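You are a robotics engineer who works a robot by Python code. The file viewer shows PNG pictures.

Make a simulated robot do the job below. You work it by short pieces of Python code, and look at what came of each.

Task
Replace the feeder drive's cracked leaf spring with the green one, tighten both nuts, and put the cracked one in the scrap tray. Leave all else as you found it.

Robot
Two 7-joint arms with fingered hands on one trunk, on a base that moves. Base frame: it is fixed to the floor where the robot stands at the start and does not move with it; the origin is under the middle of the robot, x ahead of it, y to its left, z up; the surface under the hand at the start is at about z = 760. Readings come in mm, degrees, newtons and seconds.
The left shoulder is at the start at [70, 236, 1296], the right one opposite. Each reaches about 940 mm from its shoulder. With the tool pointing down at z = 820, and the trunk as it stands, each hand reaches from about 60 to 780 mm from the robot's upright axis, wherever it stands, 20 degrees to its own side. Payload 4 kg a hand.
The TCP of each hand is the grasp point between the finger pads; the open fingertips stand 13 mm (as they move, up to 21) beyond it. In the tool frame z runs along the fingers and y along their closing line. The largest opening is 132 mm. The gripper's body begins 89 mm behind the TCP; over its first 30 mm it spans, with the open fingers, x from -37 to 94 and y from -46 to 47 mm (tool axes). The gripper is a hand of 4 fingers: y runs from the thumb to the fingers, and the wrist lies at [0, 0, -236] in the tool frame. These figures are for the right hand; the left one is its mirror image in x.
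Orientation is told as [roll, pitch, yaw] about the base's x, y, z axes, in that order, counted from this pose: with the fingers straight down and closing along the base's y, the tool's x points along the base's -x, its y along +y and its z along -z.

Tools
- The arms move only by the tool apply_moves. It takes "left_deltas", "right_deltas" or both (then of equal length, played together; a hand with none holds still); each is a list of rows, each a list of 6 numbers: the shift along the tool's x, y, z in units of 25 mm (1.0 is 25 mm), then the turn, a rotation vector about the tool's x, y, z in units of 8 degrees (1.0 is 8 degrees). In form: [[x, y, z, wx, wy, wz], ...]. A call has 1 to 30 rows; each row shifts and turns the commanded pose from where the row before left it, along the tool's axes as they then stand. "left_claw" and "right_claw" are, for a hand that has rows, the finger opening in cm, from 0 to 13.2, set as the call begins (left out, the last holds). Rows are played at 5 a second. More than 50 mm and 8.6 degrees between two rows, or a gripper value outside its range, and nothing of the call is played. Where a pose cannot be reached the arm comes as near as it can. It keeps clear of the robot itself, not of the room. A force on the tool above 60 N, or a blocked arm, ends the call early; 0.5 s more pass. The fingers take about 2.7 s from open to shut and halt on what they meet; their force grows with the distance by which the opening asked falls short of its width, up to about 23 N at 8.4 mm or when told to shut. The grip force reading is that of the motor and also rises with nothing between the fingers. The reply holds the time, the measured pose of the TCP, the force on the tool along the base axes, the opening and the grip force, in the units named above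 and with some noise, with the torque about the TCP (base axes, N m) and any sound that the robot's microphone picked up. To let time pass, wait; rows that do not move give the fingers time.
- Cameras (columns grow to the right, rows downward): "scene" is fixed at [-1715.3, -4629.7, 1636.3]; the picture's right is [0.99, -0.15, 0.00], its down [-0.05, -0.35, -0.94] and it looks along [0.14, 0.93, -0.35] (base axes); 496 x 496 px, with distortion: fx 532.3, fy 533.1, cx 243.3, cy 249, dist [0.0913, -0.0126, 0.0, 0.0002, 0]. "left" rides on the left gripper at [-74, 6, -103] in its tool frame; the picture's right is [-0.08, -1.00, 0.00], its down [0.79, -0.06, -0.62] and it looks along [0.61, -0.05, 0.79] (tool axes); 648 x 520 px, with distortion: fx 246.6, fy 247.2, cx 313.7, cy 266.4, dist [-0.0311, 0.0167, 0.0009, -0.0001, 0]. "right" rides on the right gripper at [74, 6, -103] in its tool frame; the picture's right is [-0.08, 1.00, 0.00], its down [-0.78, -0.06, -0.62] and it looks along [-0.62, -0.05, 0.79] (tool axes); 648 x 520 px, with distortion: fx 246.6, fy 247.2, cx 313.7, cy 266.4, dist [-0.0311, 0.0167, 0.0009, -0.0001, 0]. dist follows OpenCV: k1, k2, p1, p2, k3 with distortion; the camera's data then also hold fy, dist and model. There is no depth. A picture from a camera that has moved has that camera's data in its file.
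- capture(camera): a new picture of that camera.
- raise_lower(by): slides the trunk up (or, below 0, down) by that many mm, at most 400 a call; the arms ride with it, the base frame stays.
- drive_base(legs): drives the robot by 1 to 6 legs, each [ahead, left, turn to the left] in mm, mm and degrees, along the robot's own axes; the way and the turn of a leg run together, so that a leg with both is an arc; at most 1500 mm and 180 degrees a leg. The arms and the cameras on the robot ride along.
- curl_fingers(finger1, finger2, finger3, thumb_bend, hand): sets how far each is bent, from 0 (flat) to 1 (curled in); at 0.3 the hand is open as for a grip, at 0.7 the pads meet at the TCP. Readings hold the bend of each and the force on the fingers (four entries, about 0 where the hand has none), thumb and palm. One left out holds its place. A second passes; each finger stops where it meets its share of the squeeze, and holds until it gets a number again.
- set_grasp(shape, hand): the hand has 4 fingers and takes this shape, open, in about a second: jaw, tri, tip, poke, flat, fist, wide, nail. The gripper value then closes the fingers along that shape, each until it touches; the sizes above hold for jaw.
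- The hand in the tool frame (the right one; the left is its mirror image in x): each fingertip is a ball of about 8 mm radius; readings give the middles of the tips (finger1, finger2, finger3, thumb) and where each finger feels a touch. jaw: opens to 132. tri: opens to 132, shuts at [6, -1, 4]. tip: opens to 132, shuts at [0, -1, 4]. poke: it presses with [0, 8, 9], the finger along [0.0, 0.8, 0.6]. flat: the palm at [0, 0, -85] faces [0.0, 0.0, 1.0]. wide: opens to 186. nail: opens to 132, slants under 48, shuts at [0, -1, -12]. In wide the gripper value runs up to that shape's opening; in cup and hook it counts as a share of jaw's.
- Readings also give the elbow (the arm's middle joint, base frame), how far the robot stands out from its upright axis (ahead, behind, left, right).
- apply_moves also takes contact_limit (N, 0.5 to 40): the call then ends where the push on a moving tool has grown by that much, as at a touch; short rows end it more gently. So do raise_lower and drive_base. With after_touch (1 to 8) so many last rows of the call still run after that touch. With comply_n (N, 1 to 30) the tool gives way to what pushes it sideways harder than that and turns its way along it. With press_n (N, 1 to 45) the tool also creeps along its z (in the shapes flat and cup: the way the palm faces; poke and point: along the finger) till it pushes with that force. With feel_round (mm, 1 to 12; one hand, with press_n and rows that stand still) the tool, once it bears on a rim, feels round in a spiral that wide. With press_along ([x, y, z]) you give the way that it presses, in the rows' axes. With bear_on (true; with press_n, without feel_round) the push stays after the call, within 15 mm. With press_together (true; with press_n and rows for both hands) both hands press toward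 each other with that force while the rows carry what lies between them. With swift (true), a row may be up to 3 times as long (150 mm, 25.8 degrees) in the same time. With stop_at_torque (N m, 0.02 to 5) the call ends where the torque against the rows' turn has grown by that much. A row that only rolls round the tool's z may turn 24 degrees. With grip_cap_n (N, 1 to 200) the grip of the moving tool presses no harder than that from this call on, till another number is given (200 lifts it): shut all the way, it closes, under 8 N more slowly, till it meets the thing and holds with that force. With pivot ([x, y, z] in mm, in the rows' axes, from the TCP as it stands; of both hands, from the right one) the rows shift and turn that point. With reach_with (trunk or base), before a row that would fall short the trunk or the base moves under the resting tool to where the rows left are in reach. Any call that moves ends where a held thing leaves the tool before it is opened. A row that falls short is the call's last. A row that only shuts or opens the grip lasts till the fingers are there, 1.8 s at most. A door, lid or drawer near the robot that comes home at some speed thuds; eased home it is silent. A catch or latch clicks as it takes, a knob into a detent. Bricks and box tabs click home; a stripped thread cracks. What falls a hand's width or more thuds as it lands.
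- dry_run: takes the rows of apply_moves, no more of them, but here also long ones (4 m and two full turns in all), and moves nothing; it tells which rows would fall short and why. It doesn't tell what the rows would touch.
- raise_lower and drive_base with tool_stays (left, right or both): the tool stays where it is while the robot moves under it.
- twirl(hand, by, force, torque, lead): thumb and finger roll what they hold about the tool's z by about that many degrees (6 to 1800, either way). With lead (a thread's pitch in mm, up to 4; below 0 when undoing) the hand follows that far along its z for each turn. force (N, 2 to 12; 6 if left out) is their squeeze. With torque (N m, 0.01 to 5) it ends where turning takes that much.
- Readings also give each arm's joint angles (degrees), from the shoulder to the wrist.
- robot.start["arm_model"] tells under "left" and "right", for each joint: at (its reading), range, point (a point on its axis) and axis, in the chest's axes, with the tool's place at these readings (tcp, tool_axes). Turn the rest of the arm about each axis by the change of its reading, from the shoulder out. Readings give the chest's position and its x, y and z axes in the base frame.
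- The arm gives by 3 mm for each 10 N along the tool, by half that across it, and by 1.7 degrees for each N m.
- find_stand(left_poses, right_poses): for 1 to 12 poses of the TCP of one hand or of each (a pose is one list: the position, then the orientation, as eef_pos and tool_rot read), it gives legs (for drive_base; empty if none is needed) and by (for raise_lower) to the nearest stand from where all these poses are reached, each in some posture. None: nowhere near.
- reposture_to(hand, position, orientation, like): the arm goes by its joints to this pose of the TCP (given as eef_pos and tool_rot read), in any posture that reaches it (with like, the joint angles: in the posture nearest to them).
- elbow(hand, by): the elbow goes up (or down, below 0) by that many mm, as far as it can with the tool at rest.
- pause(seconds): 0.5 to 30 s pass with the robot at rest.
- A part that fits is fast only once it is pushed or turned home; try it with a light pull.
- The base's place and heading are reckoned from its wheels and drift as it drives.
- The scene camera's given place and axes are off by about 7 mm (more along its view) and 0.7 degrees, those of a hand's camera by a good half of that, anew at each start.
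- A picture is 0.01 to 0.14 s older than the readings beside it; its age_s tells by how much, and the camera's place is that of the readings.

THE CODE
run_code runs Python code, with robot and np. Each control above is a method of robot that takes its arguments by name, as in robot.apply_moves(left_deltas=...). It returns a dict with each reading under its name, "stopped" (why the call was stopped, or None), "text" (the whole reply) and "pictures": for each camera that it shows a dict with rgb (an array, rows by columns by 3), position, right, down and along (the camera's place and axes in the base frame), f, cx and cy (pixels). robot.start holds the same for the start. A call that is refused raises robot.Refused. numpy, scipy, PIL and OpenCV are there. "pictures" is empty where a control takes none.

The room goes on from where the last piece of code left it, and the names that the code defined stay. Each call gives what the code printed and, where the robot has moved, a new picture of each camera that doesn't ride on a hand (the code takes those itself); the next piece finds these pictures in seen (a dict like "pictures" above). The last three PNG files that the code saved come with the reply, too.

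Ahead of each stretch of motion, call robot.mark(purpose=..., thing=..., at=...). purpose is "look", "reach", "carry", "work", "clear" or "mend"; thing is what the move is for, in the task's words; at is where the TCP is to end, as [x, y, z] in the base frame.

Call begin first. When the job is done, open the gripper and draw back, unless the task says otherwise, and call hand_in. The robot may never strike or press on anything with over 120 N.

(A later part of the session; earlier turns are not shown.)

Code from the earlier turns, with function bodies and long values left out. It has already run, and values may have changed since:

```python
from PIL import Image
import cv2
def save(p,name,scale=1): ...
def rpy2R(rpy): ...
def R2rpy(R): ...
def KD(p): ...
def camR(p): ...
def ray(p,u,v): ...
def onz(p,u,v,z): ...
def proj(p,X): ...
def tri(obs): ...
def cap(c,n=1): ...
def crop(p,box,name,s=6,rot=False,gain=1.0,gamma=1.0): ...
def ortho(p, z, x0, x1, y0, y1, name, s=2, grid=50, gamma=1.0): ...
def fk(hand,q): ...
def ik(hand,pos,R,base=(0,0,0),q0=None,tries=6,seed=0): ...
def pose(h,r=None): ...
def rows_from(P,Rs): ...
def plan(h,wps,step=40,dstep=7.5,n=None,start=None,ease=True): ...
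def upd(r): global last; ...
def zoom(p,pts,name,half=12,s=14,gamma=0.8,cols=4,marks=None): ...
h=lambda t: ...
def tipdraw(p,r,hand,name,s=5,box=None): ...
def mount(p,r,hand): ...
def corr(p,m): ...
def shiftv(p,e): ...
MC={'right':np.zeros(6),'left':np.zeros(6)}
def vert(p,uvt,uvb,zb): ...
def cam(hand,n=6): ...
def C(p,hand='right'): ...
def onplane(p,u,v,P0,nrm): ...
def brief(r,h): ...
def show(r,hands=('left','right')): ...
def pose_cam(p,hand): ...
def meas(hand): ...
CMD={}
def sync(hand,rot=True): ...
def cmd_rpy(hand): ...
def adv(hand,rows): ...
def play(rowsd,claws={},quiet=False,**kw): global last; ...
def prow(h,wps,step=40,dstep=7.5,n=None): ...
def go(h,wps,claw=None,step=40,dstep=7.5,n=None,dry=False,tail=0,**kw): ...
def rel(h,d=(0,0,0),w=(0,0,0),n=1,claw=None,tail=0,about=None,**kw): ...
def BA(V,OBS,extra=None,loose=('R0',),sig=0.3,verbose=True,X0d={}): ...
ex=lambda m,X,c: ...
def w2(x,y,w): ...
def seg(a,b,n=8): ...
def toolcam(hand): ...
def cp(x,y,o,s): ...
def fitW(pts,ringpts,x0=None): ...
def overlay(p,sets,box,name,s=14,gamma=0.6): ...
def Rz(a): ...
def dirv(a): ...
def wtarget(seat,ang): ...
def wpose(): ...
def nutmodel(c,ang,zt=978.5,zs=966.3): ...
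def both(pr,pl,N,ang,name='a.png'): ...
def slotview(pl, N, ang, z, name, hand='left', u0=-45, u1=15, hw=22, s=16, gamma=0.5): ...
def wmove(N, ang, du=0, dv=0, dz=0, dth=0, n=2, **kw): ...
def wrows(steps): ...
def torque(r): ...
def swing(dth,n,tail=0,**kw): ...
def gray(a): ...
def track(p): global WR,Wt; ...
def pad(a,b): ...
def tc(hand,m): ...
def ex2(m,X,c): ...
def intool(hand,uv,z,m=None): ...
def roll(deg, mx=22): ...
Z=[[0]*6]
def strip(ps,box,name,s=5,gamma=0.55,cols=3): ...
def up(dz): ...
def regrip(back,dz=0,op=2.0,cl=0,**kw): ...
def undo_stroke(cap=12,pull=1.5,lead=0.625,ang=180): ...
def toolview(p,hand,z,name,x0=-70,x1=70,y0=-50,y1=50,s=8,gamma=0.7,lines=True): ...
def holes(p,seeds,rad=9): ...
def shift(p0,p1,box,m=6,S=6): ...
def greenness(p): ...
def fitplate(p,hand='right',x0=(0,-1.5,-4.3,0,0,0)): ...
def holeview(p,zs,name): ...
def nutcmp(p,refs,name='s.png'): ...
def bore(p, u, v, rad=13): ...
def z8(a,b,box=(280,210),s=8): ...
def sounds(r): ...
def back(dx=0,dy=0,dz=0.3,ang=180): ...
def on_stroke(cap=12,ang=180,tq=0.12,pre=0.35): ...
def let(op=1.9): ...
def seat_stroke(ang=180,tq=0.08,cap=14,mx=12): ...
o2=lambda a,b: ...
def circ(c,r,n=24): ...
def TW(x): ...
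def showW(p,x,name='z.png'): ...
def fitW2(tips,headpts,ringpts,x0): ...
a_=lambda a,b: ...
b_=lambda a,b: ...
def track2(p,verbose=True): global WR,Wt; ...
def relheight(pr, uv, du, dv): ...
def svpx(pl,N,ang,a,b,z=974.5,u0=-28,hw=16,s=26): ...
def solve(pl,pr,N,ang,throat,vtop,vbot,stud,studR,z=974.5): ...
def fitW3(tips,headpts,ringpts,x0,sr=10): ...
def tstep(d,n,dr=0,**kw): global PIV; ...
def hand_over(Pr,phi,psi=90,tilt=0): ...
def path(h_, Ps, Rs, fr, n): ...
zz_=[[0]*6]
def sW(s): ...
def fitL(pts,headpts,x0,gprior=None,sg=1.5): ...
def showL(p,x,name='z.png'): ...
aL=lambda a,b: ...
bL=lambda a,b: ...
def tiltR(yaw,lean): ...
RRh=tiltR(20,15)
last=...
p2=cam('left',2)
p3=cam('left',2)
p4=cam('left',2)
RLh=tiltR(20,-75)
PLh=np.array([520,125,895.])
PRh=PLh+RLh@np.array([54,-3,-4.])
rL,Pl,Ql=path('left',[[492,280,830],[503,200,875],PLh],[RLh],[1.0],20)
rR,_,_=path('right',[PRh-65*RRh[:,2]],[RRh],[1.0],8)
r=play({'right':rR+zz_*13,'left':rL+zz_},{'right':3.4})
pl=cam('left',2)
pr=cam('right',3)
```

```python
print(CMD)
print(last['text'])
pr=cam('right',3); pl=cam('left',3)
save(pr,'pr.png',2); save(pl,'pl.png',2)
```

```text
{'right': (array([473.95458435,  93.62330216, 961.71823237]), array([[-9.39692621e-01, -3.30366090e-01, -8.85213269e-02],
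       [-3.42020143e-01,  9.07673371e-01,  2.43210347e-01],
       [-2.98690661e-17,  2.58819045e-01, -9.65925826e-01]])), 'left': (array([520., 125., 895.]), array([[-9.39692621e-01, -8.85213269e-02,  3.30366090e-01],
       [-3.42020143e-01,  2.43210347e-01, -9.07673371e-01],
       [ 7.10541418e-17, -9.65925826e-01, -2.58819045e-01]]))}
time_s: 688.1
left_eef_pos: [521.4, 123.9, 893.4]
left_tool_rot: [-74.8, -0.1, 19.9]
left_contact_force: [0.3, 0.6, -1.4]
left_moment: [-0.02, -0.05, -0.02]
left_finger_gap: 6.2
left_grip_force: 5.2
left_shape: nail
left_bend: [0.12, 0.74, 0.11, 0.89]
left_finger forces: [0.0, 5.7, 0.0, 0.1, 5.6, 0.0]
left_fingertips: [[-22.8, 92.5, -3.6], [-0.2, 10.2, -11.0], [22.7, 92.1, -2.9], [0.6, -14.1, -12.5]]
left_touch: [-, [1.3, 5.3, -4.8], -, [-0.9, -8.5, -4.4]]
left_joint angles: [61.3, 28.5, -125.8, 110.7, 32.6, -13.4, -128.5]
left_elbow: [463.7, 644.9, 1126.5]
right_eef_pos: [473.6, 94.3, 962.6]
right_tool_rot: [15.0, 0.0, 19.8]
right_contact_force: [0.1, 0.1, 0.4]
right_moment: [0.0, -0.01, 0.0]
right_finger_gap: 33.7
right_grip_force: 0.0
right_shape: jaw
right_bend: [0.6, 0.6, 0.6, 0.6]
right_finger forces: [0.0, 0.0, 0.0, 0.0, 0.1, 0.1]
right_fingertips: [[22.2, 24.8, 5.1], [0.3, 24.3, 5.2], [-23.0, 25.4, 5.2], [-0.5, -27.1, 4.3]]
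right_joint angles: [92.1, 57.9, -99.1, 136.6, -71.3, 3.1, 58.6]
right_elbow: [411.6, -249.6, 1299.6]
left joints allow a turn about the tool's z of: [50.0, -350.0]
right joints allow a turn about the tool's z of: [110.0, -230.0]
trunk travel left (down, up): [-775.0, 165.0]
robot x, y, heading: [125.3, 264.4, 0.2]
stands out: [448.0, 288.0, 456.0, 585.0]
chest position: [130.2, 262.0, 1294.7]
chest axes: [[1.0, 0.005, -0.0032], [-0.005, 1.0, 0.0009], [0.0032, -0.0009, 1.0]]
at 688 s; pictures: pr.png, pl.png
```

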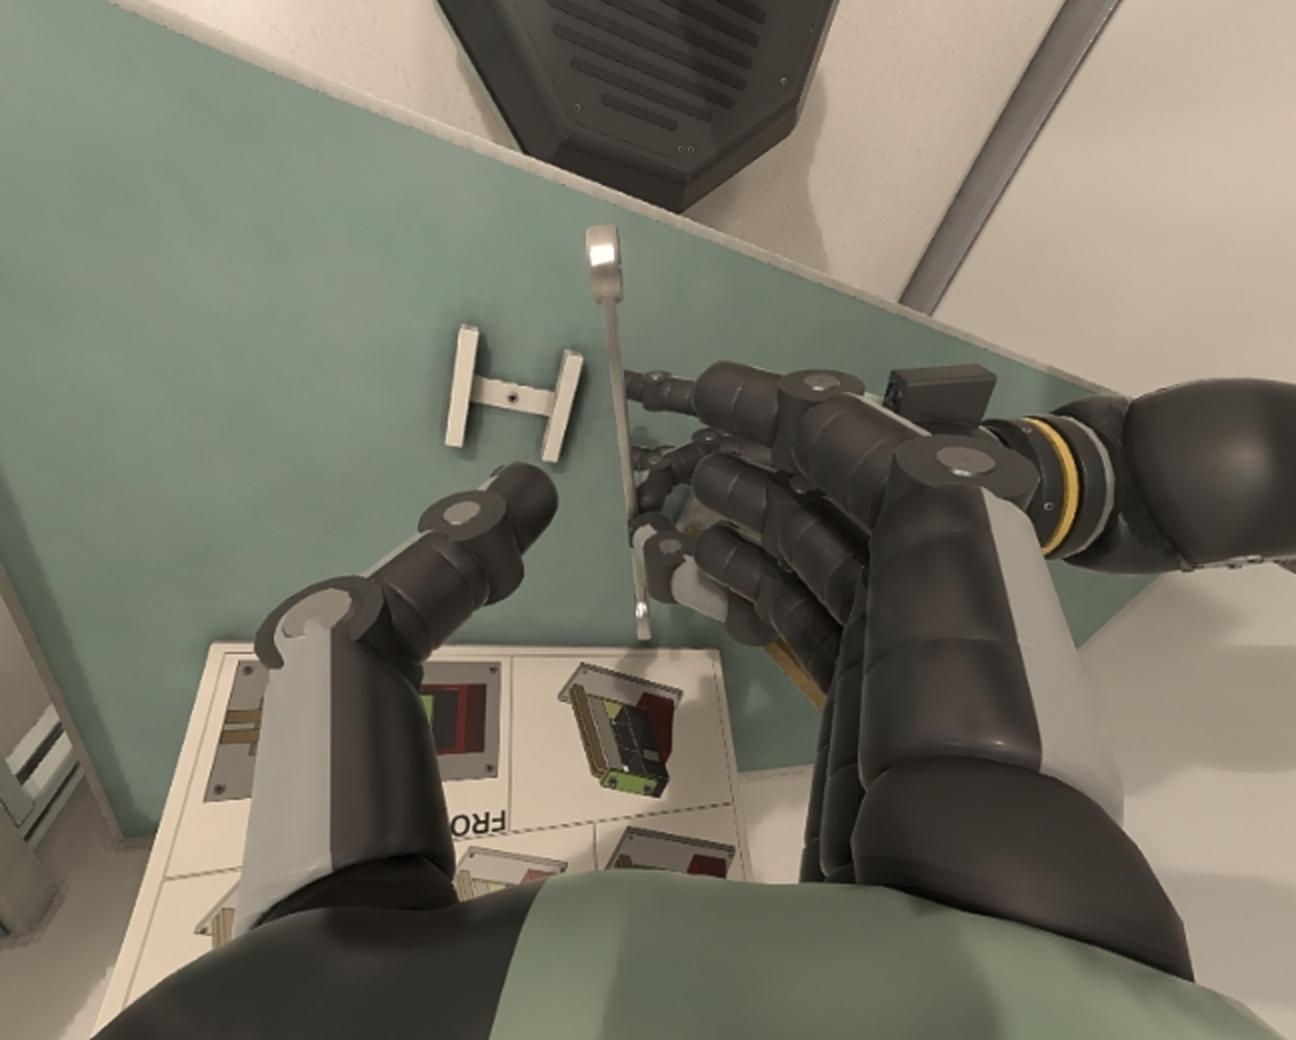

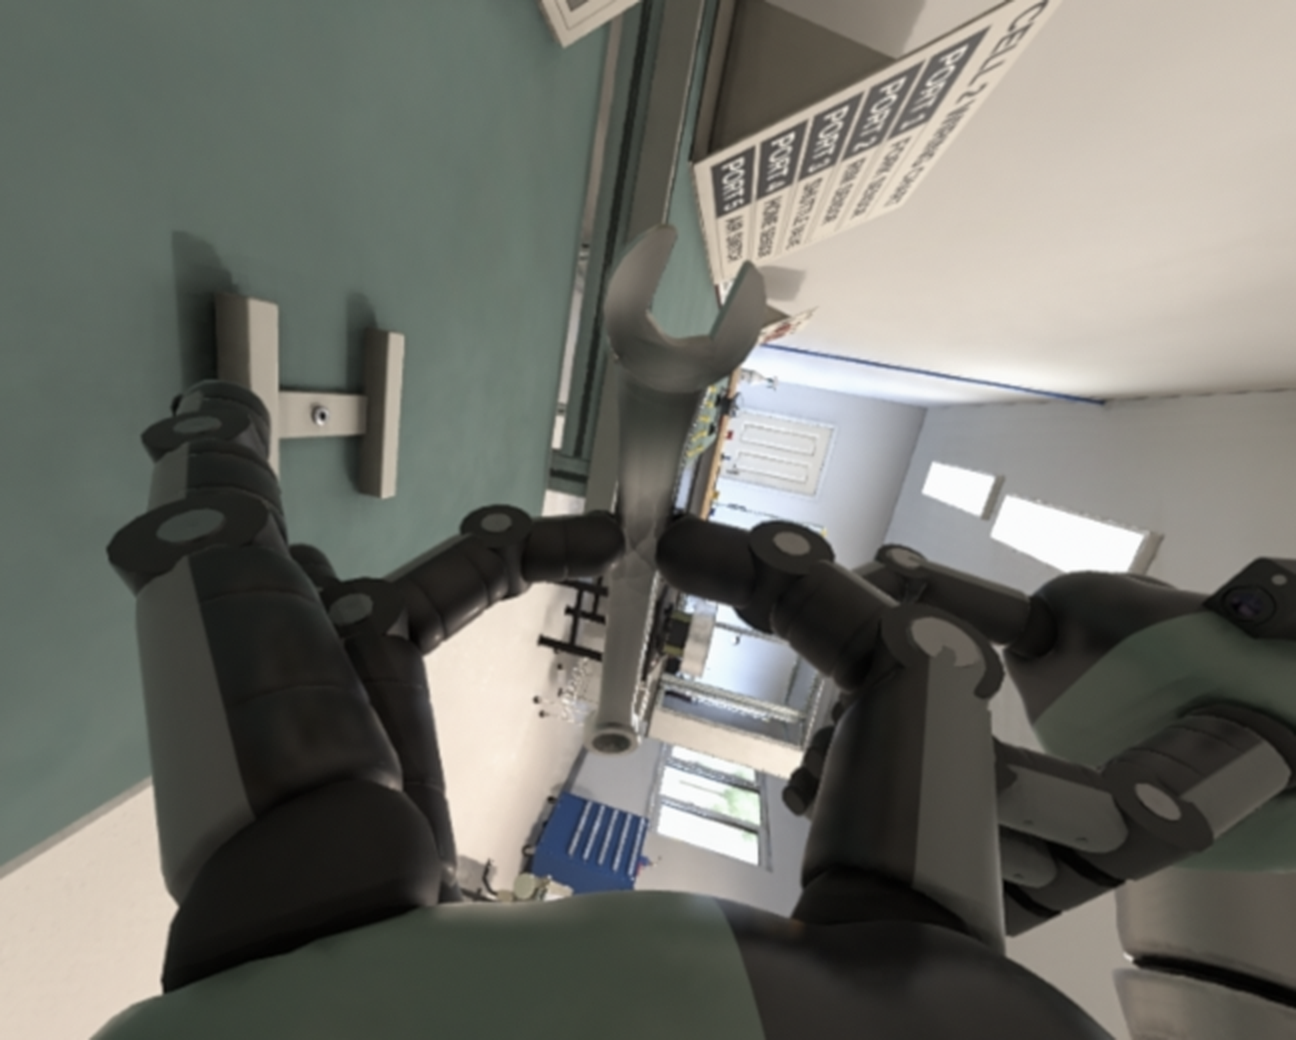

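```python
def tri2(pa,ua,pb,ub):
    oa=np.array(pa['position']); ob=np.array(pb['position']); da=ray(pa,*ua); db=ray(pb,*ub)
    t=np.linalg.lstsq(np.stack([da,-db],1),ob-oa,rcond=None)[0]
    A_=oa+t[0]*da; B_=ob+t[1]*db
    return (A_+B_)/2,np.linalg.norm(A_-B_)
cr=C(pr,'right'); cl=C(pl,'left')
PR_,RR_=pose_cam(pr,'right'); PL_,RL_=pose_cam(pl,'left')
print(PR_,PL_)
for nm,a,b in (('ring',(604,265),(614,740)),('head',(642,612),(688,315))):
    X,e=tri2(cr,h(a),cl,h(b)); print(nm,X.round(1),'err',round(e,1),'inR',(RR_.T@(X-PR_)).round(1),'inL',(RL_.T@(X-PL_)).round(1))
for nm,t in (('Lthumb',[0.6,-14.1,-12.5]),('Lf2',[-0.2,10.2,-11]),('Lf1',[-22.8,92.5,-3.6]),('Lf3',[22.7,92.1,-2.9])):
    X=PL_+RL_@np.array(t); print(nm,(RR_.T@(X-PR_)).round(1))
crop(pr,(270,100,380,340),'a.png',5); crop(pl,(270,95,400,390),'b.png',4,gamma=0.7)
```

```text
[472.7636628   93.56002901 962.52540351] [519.9471686  124.80058403 893.57947678]
ring [427.2  94.8 895.8] err 3.4 inR [42.4 -1.3 68.8] inL [97.4 -1.3 -3.8]
head [568.4 145.2 900.7] err 2.3 inR [-107.4   -0.4   63.9] inL [-52.5  -6.1  -4.5]
Lthumb [-54.4   7.5  55.9]
Lf2 [-55.2   6.1  80.2]
Lf1 [-77.8  -1.  162.5]
Lf3 [-32.3  -1.7 162.2]
at 688 s; pictures: a.png, b.png
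```

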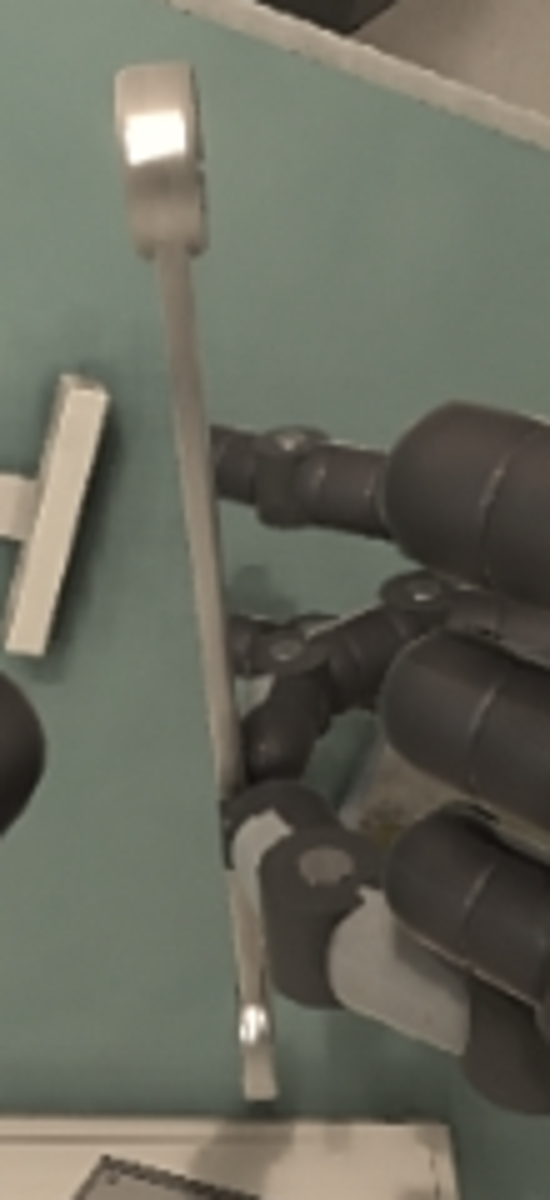

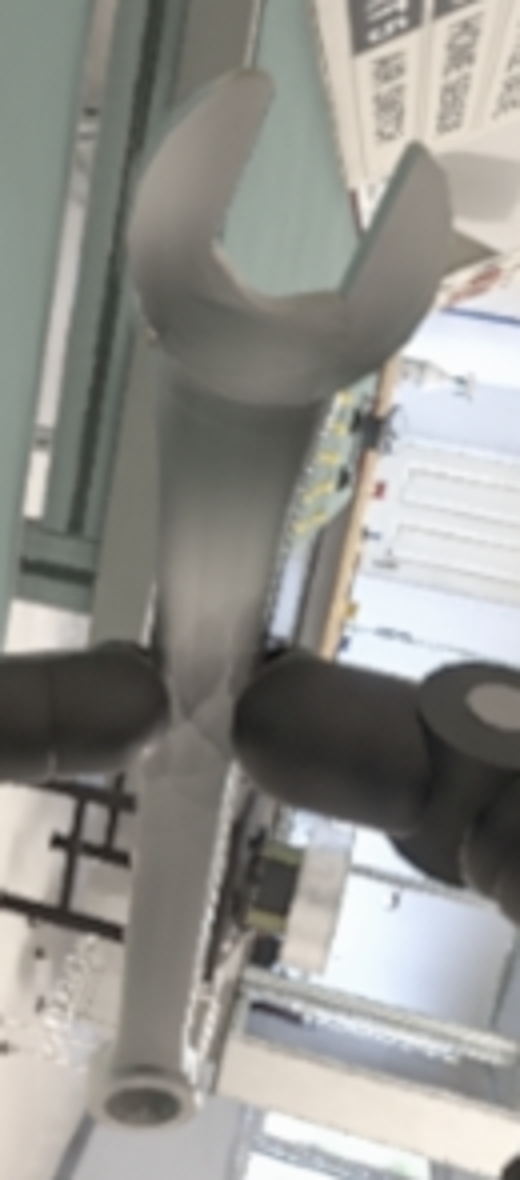

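```python
P_,R_=CMD['right']
d=R_@np.array([0.5,0.0,63.5])
robot.mark(purpose='mend',thing='wrench (take it from the left hand, to lay it back lettered side up)',at=(P_+d).round(0).tolist())
r=rel('right',d,n=7,tail=1,contact_limit=4)
print(r['stopped']); brief(r,'left'); brief(r,'right')
pr=cam('right',3); pl=cam('left',3)
save(pr,'pr.png',2); save(pl,'pl.png',2)
```

```text
t 691.3 stopped: None
  right [466.3, 110.0, 900.1] [15.0, 0.0, 19.8] F [-0.1, -0.3, -0.1] M [0.0, -0.01, -0.01] gap 33.7 grip 0.1
  cmd right [467.9 108.9 900.4] [15.  0. 20.]
None
    bend [0.12, 0.74, 0.11, 0.89]
    finger forces [0.0, 5.9, 0.0, 0.1, 6.0, 0.0]
    fingertips [[-22.8, 92.5, -3.6], [-0.2, 10.2, -11.0], [22.7, 92.1, -2.9], [0.6, -14.1, -12.5]]
    touch [None, [1.5, 4.7, -5.3], None, [-1.2, -8.1, -5.0]]
    joint angles [61.1, 28.5, -125.6, 110.7, 32.5, -13.4, -128.5]
    bend [0.6, 0.6, 0.6, 0.6]
    finger forces [0.2, 0.1, 0.0, 0.1, 0.0, 0.1]
    fingertips [[22.2, 24.8, 5.1], [0.3, 24.3, 5.2], [-23.0, 25.4, 5.2], [-0.5, -27.1, 4.3]]
    joint angles [85.6, 53.7, -105.4, 132.7, -64.8, -6.6, 55.7]
at 691 s; pictures: scene, pr.png, pl.png
```

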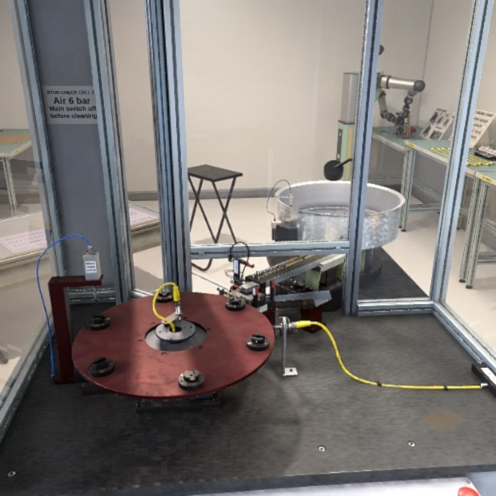

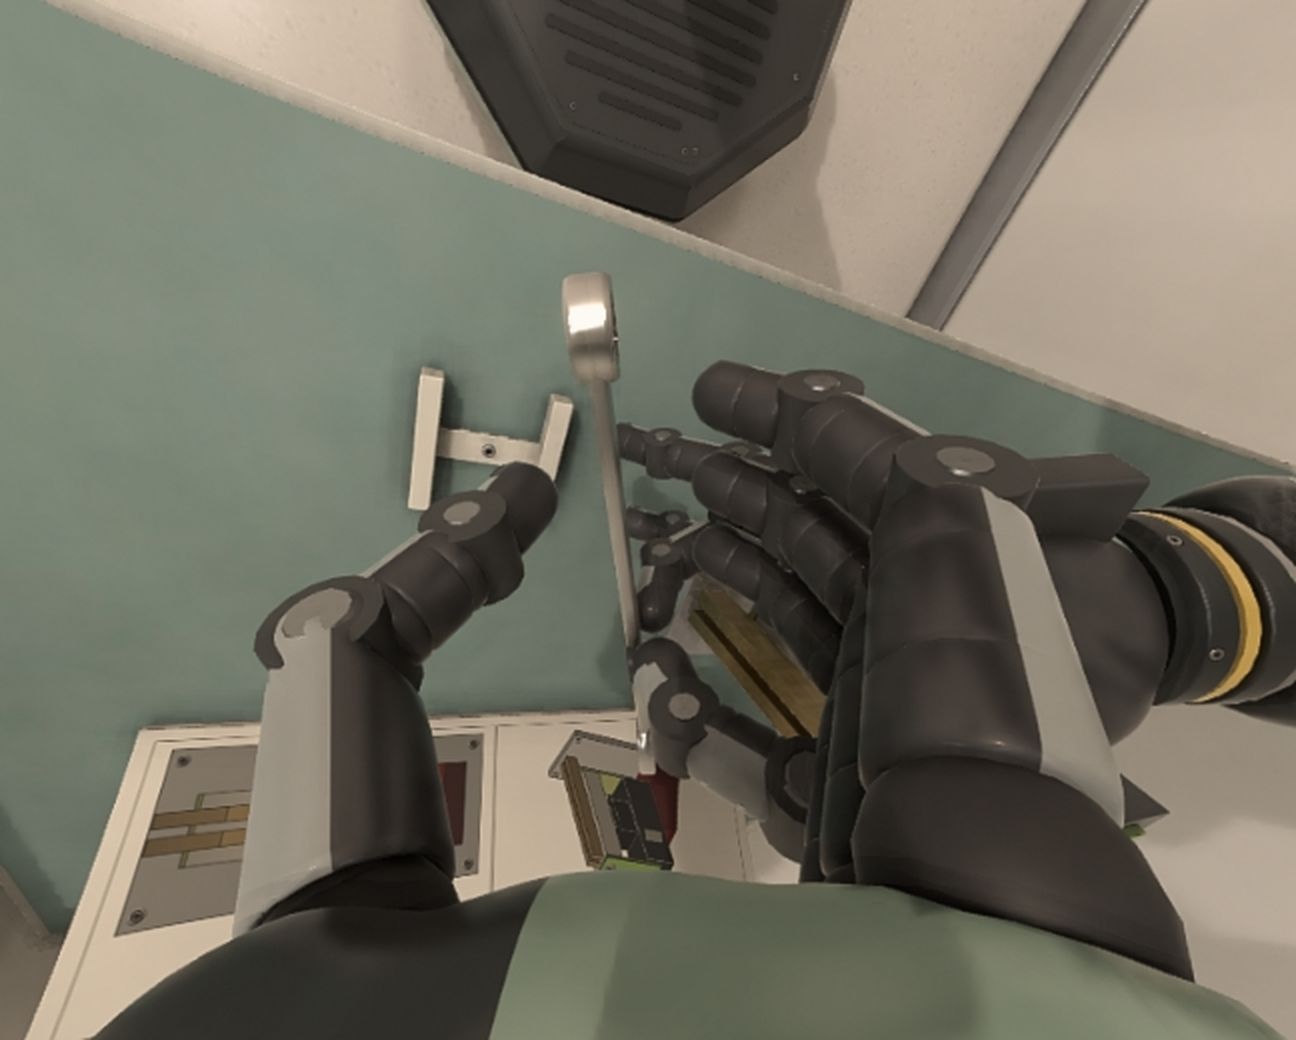

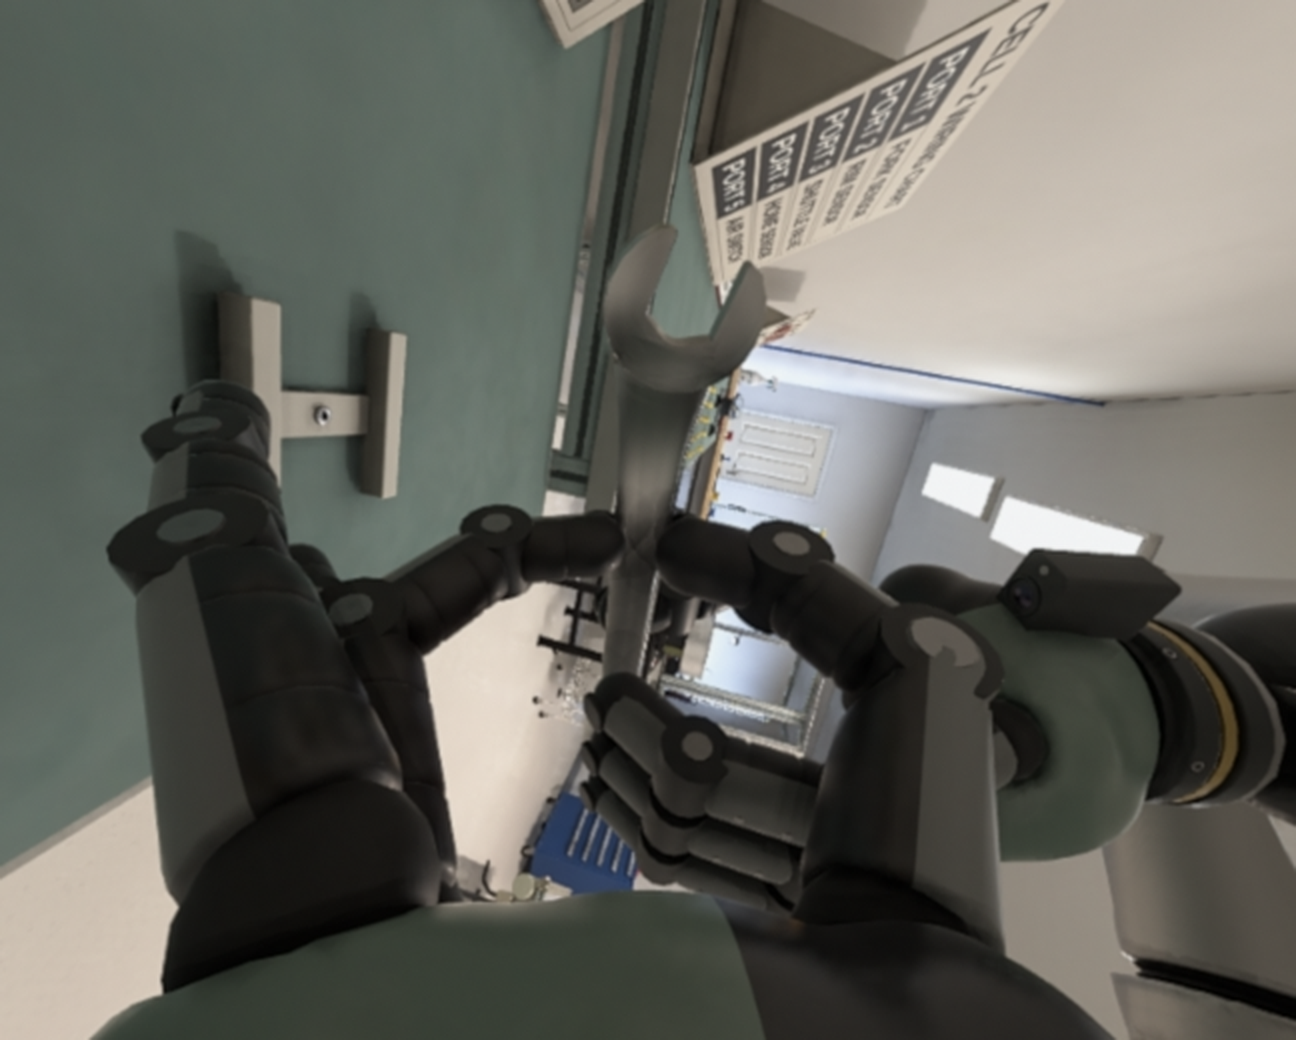

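```python
cr=C(pr,'right'); cl=C(pl,'left')
PR_,RR_=pose_cam(pr,'right'); PL_,RL_=pose_cam(pl,'left')
print(PR_,PL_)
for z in (2,4,6):
    print(z,[intool('right',h(u),z).round(1) for u in ((591,327),(604,430),(613,490),(623,560),(646,745))])
for t in ([0.3,24.3,5.2],[-0.5,-27.1,4.3],[22.2,24.8,5.1],[-23,25.4,5.2]):
    print(t,(proj(tc('right',MC['right']),t)[0]*2+0.5).round(0))
# ring size check
for z in (2,4,6):
    c=np.array([43,-3,z]); a=np.linspace(0,2*np.pi,60)
    pts=np.array([[c[0]+11*np.cos(t),c[1]+dy,c[2]+11*np.sin(t)] for t in a for dy in (-4.5,4.5)])
    uv=proj(tc('right',MC['right']),pts)*2+.5; print(z,uv.min(0).round(0),uv.max(0).round(0))
X=np.array([427.2,94.8,895.8]); print((RR_.T@(X-PR_)).round(1)); X=np.array([568.4,145.2,900.7]); print((RR_.T@(X-PR_)).round(1))
crop(pr,(240,125,400,395),'a.png',4)
```

```text
[466.20480643 110.41396227 899.97493587] [520.02267972 125.14113274 893.12513435]
2 [array([41.2, -3.2,  2. ]), array([18.3, -3. ,  2. ]), array([ 1.9, -2.6,  2. ]), array([-21.4,  -2. ,   2. ]), array([-120.4,   -1.2,    2. ])]
4 [array([40.6, -3.3,  4. ]), array([17.3, -3.2,  4. ]), array([ 0.6, -2.7,  4. ]), array([-23.1,  -2.2,   4. ]), array([-124. ,   -1.4,    4. ])]
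6 [array([40.1, -3.5,  6. ]), array([16.4, -3.4,  6. ]), array([-0.7, -2.9,  6. ]), array([-24.8,  -2.4,   6. ]), array([-127.7,   -1.5,    6. ])]
[0.3, 24.3, 5.2] [719. 481.]
[-0.5, -27.1, 4.3] [520. 500.]
[22.2, 24.8, 5.1] [724. 399.]
[-23, 25.4, 5.2] [720. 551.]
2 [558. 253.] [618. 377.]
4 [559. 251.] [618. 373.]
6 [560. 250.] [618. 370.]
[42.  -2.5  3.6]
[-107.9   -1.7   -1.2]
at 691 s; pictures: a.png
```

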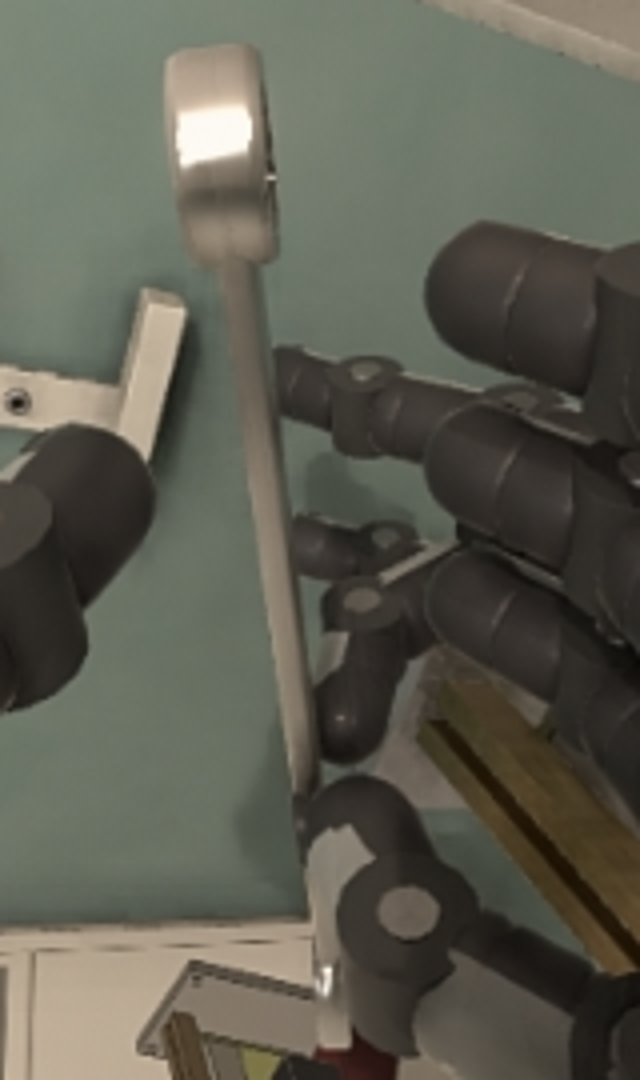

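```python
im=cv2.resize((255*(pl['rgb']/255.)**0.6).astype(np.uint8),None,fx=6,fy=6,interpolation=cv2.INTER_CUBIC)
def mk(X,rad,col):
    uv=proj(cl,X)[0]; 
    v_=X-np.array(cl['position']); v_/=np.linalg.norm(v_)
    e1=np.cross(v_,[0,0,1.]); e1/=np.linalg.norm(e1); e2=np.cross(v_,e1)
    pts=proj(cl,[X+rad*(np.cos(t)*e1+np.sin(t)*e2) for t in np.linspace(0,2*np.pi,30)])
    cv2.polylines(im,[np.round(pts*6+2.5).astype(np.int32)],True,col,1)
for t in last['right_fingertips']: mk(PR_+RR_@np.array(t),8,(255,255,0))
ln=proj(cl,[PR_+RR_@np.array([x,-2.5,4]) for x in np.linspace(45,-110,30)])
cv2.polylines(im,[np.round(ln*6+2.5).astype(np.int32)],False,(255,0,0),1)
Image.fromarray(im[230*6:420*6,260*6:400*6]).save('a.png')
```

```text
at 691 s; pictures: a.png
```

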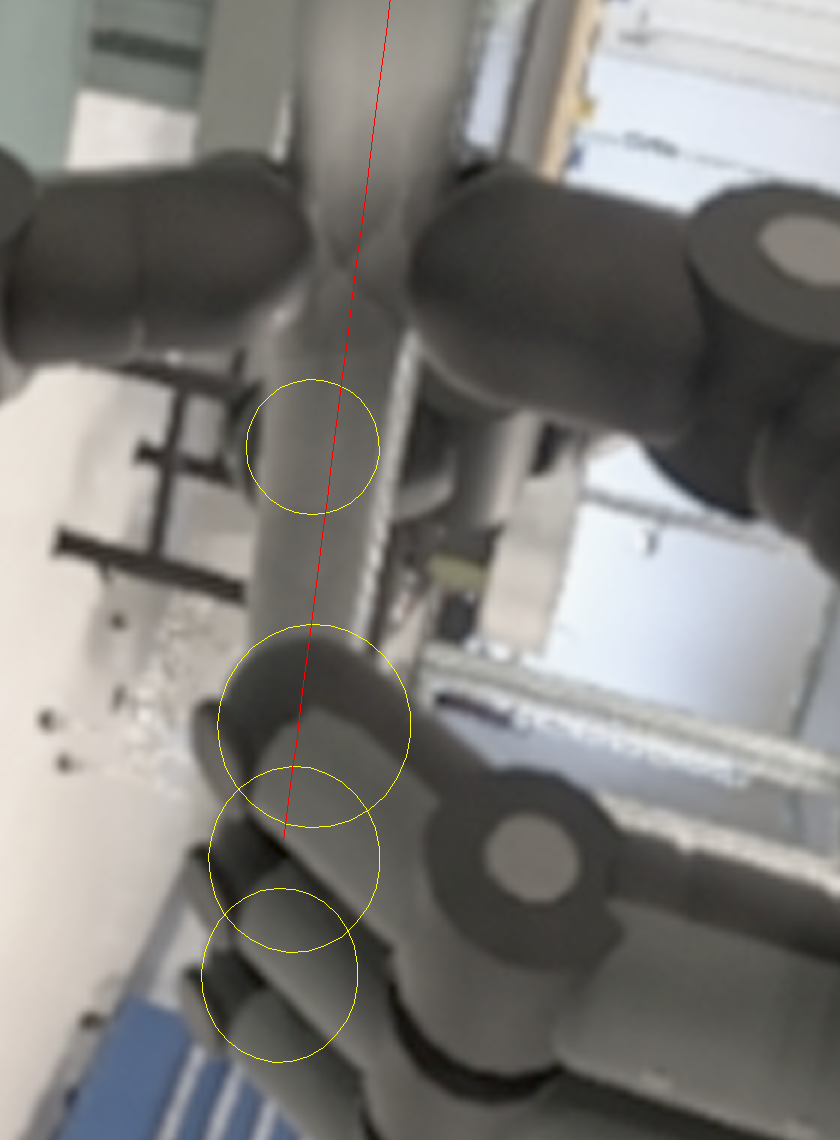

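```python
c=tc('right',MC['right'])
for nm,u,x in (('f1 dip',(820,383),33),('f1 pip',(965,461),35),('th dip',(461,513),11),('th pip',(320,612),13)):
    print(nm,onplane(c,*h(u),np.array([x,0,0.]),np.array([1.,0,0])).round(1))
for nm,u,x in (('f1 dip edge',(863,385),32),('f1 pip edge',(1036,475),34),('th dip edge',(418,518),10),('th pip edge',(258,640),12)):
    print(nm,onplane(c,*h(u),np.array([x,0,0.]),np.array([1.,0,0])).round(1))
q0=last['right_joint angles']
for base in ((126,263,0),(30,263,0)):
  for ln_ in (-20,-25,-30,-35):
    print(base,ln_,ik('right',[455,32,778],tiltR(83.7,ln_),base=base,q0=q0,tries=1))
```

```text
f1 dip [ 33.   38.4 -15.7]
f1 pip [ 35.   45.9 -48.3]
th dip [ 11.  -33.6 -16.9]
th pip [ 13.  -49.2 -45.9]
f1 dip edge [ 32.   46.3 -15.6]
f1 pip edge [ 34.   53.4 -51. ]
th dip edge [ 10.  -43.6 -16.2]
th pip edge [ 12.  -57.9 -50.4]
(126, 263, 0) -20 (np.float64(0.0), array([  53.,   59., -103.,  131.,  -51.,  -61.,  -30.]))
(126, 263, 0) -25 (np.float64(0.0), array([  53.,   61., -112.,  132.,  -26.,  -68.,  -50.]))
(126, 263, 0) -30 (np.float64(0.0), array([  53.,   59., -130.,  132.,   34.,  -71.,  -97.]))
(126, 263, 0) -35 (np.float64(0.3), array([  74.,   20., -147.,  129.,  -80.,  -80.,   47.]))
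(30, 263, 0) -20 (np.float64(0.0), array([  66.,   52., -107.,  119.,  -53.,  -48.,  -29.]))
(30, 263, 0) -25 (np.float64(0.0), array([  66.,   53., -111.,  121.,  -45.,  -55.,  -33.]))
(30, 263, 0) -30 (np.float64(0.0), array([  65.,   54., -116.,  122.,  -31.,  -61.,  -42.]))
(30, 263, 0) -35 (np.float64(0.0), array([  61.,   56., -120.,  123.,   -5.,  -66.,  -64.]))
at 691 s; pictures: none, as the robot has not moved
```

```python
for base in ((126,263,100),(126,263,150),(30,263,0)):
  for ln_ in (-25,-30,-35):
    print(base,ln_,ik('right',[454,30.5,778],tiltR(83.7,ln_),base=base,q0=q0,tries=1))
P_,R_=CMD['right']
r=rel('right',R_@np.array([0,-1.5,-0.5]),n=1,tail=4,claw=0,grip_cap_n=200)
print(r['stopped'],sounds(r)); brief(r,'left'); brief(r,'right'); print(r['left_contact_force'],r['left_moment'],r['left_finger_gap'])
pr=cam('right',2); pl=cam('left',2)
save(pr,'pr.png',2); save(pl,'pl.png',2)
```

```text
(126, 263, 100) -25 (np.float64(0.0), array([  49.,   52., -124.,  115.,    6.,  -61.,  -69.]))
(126, 263, 100) -30 (np.float64(0.0), array([  44.,   51., -127.,  113.,   30.,  -63.,  -88.]))
(126, 263, 100) -35 (np.float64(0.0), array([  40.,   47., -131.,  111.,   52.,  -62., -103.]))
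(126, 263, 150) -25 (np.float64(0.0), array([  41.,   48., -120.,  105.,   10.,  -57.,  -73.]))
(126, 263, 150) -30 (np.float64(0.0), array([  43.,   45., -129.,  103.,   27.,  -59.,  -80.]))
(126, 263, 150) -35 (np.float64(0.0), array([  40.,   42., -134.,  100.,   44.,  -60.,  -90.]))
(30, 263, 0) -25 (np.float64(0.0), array([  69.,   53., -115.,  121.,  -43.,  -54.,  -32.]))
(30, 263, 0) -30 (np.float64(0.0), array([  65.,   55., -116.,  122.,  -30.,  -61.,  -43.]))
(30, 263, 0) -35 (np.float64(0.0), array([  62.,   56., -121.,  123.,   -5.,  -66.,  -64.]))
t 692.7 stopped: None
  right [467.2, 107.9, 900.7] [15.0, 0.0, 19.8] F [0.0, 0.0, 0.4] M [0.03, 0.03, 0.03] gap 0.0 grip 3.2
  > left_mean force: [-0.2, 0.03, -0.78]
  > right_mean force: [0.07, -0.03, -0.15]
  cmd right [468.4 107.4 900.5] [15.  0. 20.]
None []
    bend [0.12, 0.73, 0.11, 0.9]
    finger forces [0.1, 6.0, 0.0, 0.1, 6.3, 0.0]
    fingertips [[-22.8, 92.5, -3.6], [-0.2, 10.2, -11.0], [22.7, 92.1, -2.9], [0.6, -14.1, -12.5]]
    touch [None, [0.7, 5.3, -4.3], None, [-1.7, -8.4, -3.6]]
    joint angles [61.1, 28.6, -125.6, 110.7, 32.4, -13.4, -128.5]
    bend [0.7, 0.7, 0.69, 0.7]
    finger forces [0.6, 0.8, 0.4, 0.0, 2.0, 0.0]
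    fingertips [[23.3, 7.6, 6.8], [0.1, 8.6, 5.2], [-23.3, 8.5, 5.3], [0.0, -10.5, 3.8]]
    touch [[22.6, 0.6, 6.1], [0.1, 0.5, 6.6], [-23.2, 0.6, 4.4], [-0.1, -3.1, 4.4]]
    joint angles [85.7, 53.9, -105.4, 132.5, -64.8, -6.4, 55.5]
[0.0, 1.0, -0.9] [0.01, 0.0, -0.03] 6.3
at 693 s; pictures: scene, pr.png, pl.png
```

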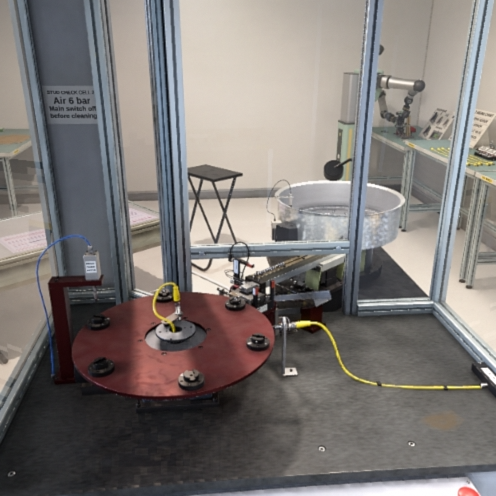

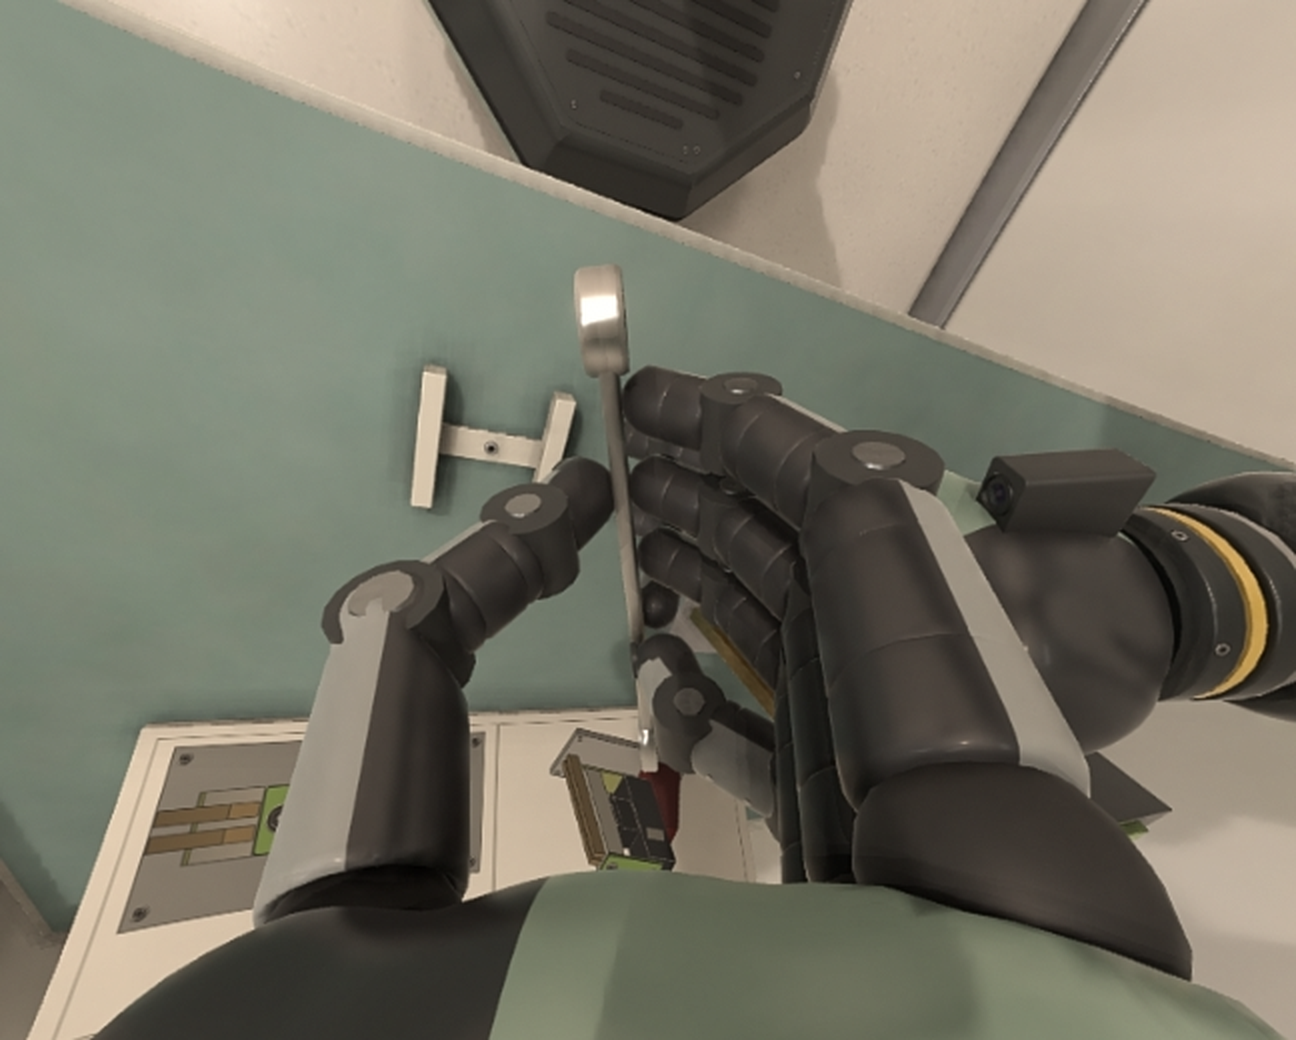

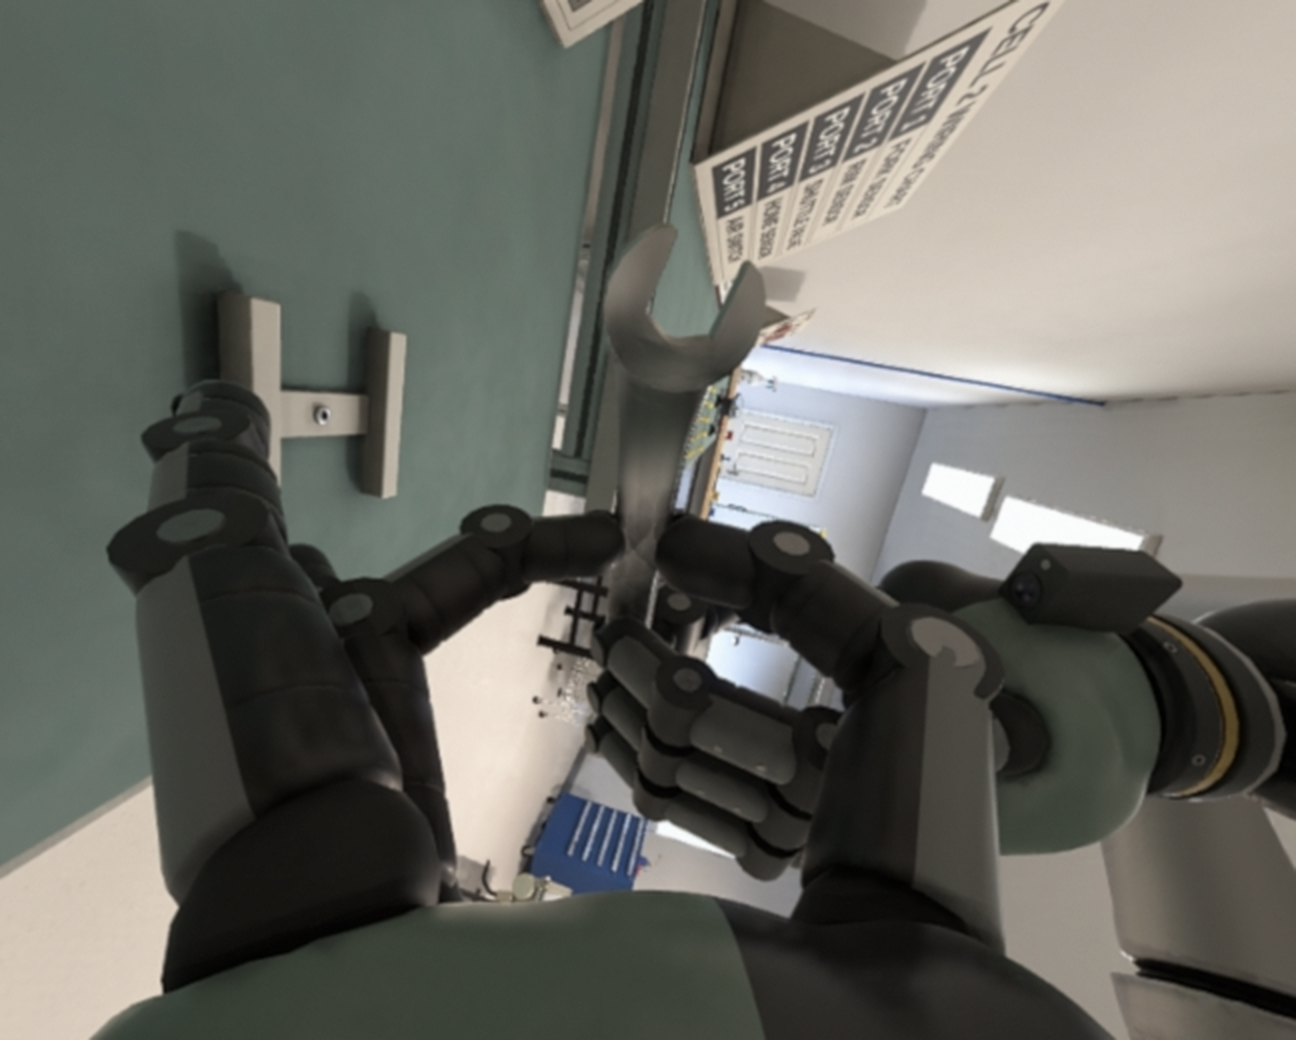

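```python
r=robot.pause(seconds=0.6); last=r
print(r['right_grip_force'],r['right_finger_gap'],r['left_grip_force']); brief(r,'right'); brief(r,'left'); print(r['left_contact_force'],r['right_contact_force'],r['left_moment'],r['right_moment'])
```

```text
22.9 1.2 5.7
    bend [0.71, 0.7, 0.7, 0.69]
    finger forces [7.0, 7.8, 6.6, 0.0, 21.7, 0.0]
    fingertips [[23.2, 6.3, 5.5], [0.1, 7.1, 4.5], [-23.1, 6.6, 4.5], [0.5, -9.6, 3.3]]
    touch [[23.3, 1.5, 5.7], [0.4, 1.1, 4.9], [-22.8, 2.8, 3.7], [0.0, -2.8, 3.0]]
    joint angles [85.7, 53.9, -105.4, 132.4, -64.8, -6.4, 55.4]
    bend [0.12, 0.73, 0.11, 0.9]
    finger forces [0.2, 6.4, 0.0, 0.1, 7.5, 0.0]
    fingertips [[-22.8, 92.5, -3.6], [-0.2, 10.2, -11.0], [22.7, 92.1, -2.9], [0.6, -14.1, -12.5]]
    touch [None, [-0.8, 5.1, -4.7], None, [-2.1, -8.5, -5.4]]
    joint angles [61.1, 28.6, -125.6, 110.7, 32.5, -13.4, -128.5]
[-0.7, 0.5, 0.1] [0.0, -0.1, -0.7] [-0.01, 0.02, -0.01] [0.03, 0.03, -0.03]
at 693 s; pictures: scene
```

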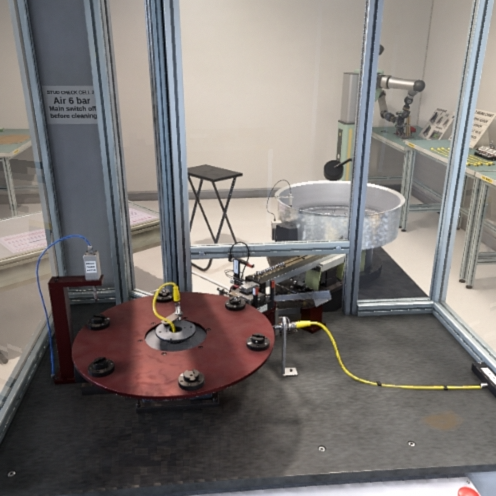

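```python
P_,R_=CMD['left']
robot.mark(purpose='clear',thing='wrench (left hand lets go)',at=[455,280,990])
rowsL,Ps,Qs=path('left',[P_-40*R_[:,2],P_-90*R_[:,2]+[0,0,15],[455,280,990]],[R_],[1.0],8)
print(robot.dry_run(left_deltas=rowsL)['text'])
r=play({'left':[[0]*6]*3+rowsL},{'left':3.4})
print(r['stopped'],sounds(r),r['right_grip_force'],r['right_finger_gap']); brief(r,'right')
pr=cam('right',2); pl=cam('left',2)
save(pr,'pr.png',2); save(pl,'pl.png',2)
```

```text
every row is in reach
left fingertips at the last pose, as now bent (base frame): [[468.0, 313.0, 901.0], [451.0, 292.0, 982.0], [425.0, 297.0, 901.0], [453.0, 288.0, 1006.0]]
t 697.3 stopped: None
  left [455.3, 279.0, 988.9] [-74.7, 0.2, 20.0] F [-0.5, -0.3, 0.2] M [0.01, 0.0, -0.02] gap 33.1 grip 0.1
  cmd left [455. 280. 990.] [-75.   0.  20.]
None [] 23.1 0.3
    bend [0.7, 0.7, 0.7, 0.69]
    finger forces [7.0, 7.8, 6.5, 0.0, 21.4, 0.1]
    fingertips [[23.2, 6.3, 5.5], [0.1, 7.1, 4.5], [-23.1, 6.6, 4.5], [0.5, -9.6, 3.3]]
    touch [[23.8, 1.1, 4.9], [1.0, 0.9, 4.5], [-22.5, 1.8, 4.5], [0.1, -2.5, 3.4]]
    joint angles [85.7, 53.9, -105.4, 132.4, -64.8, -6.3, 55.3]
at 697 s; pictures: scene, pr.png, pl.png
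```

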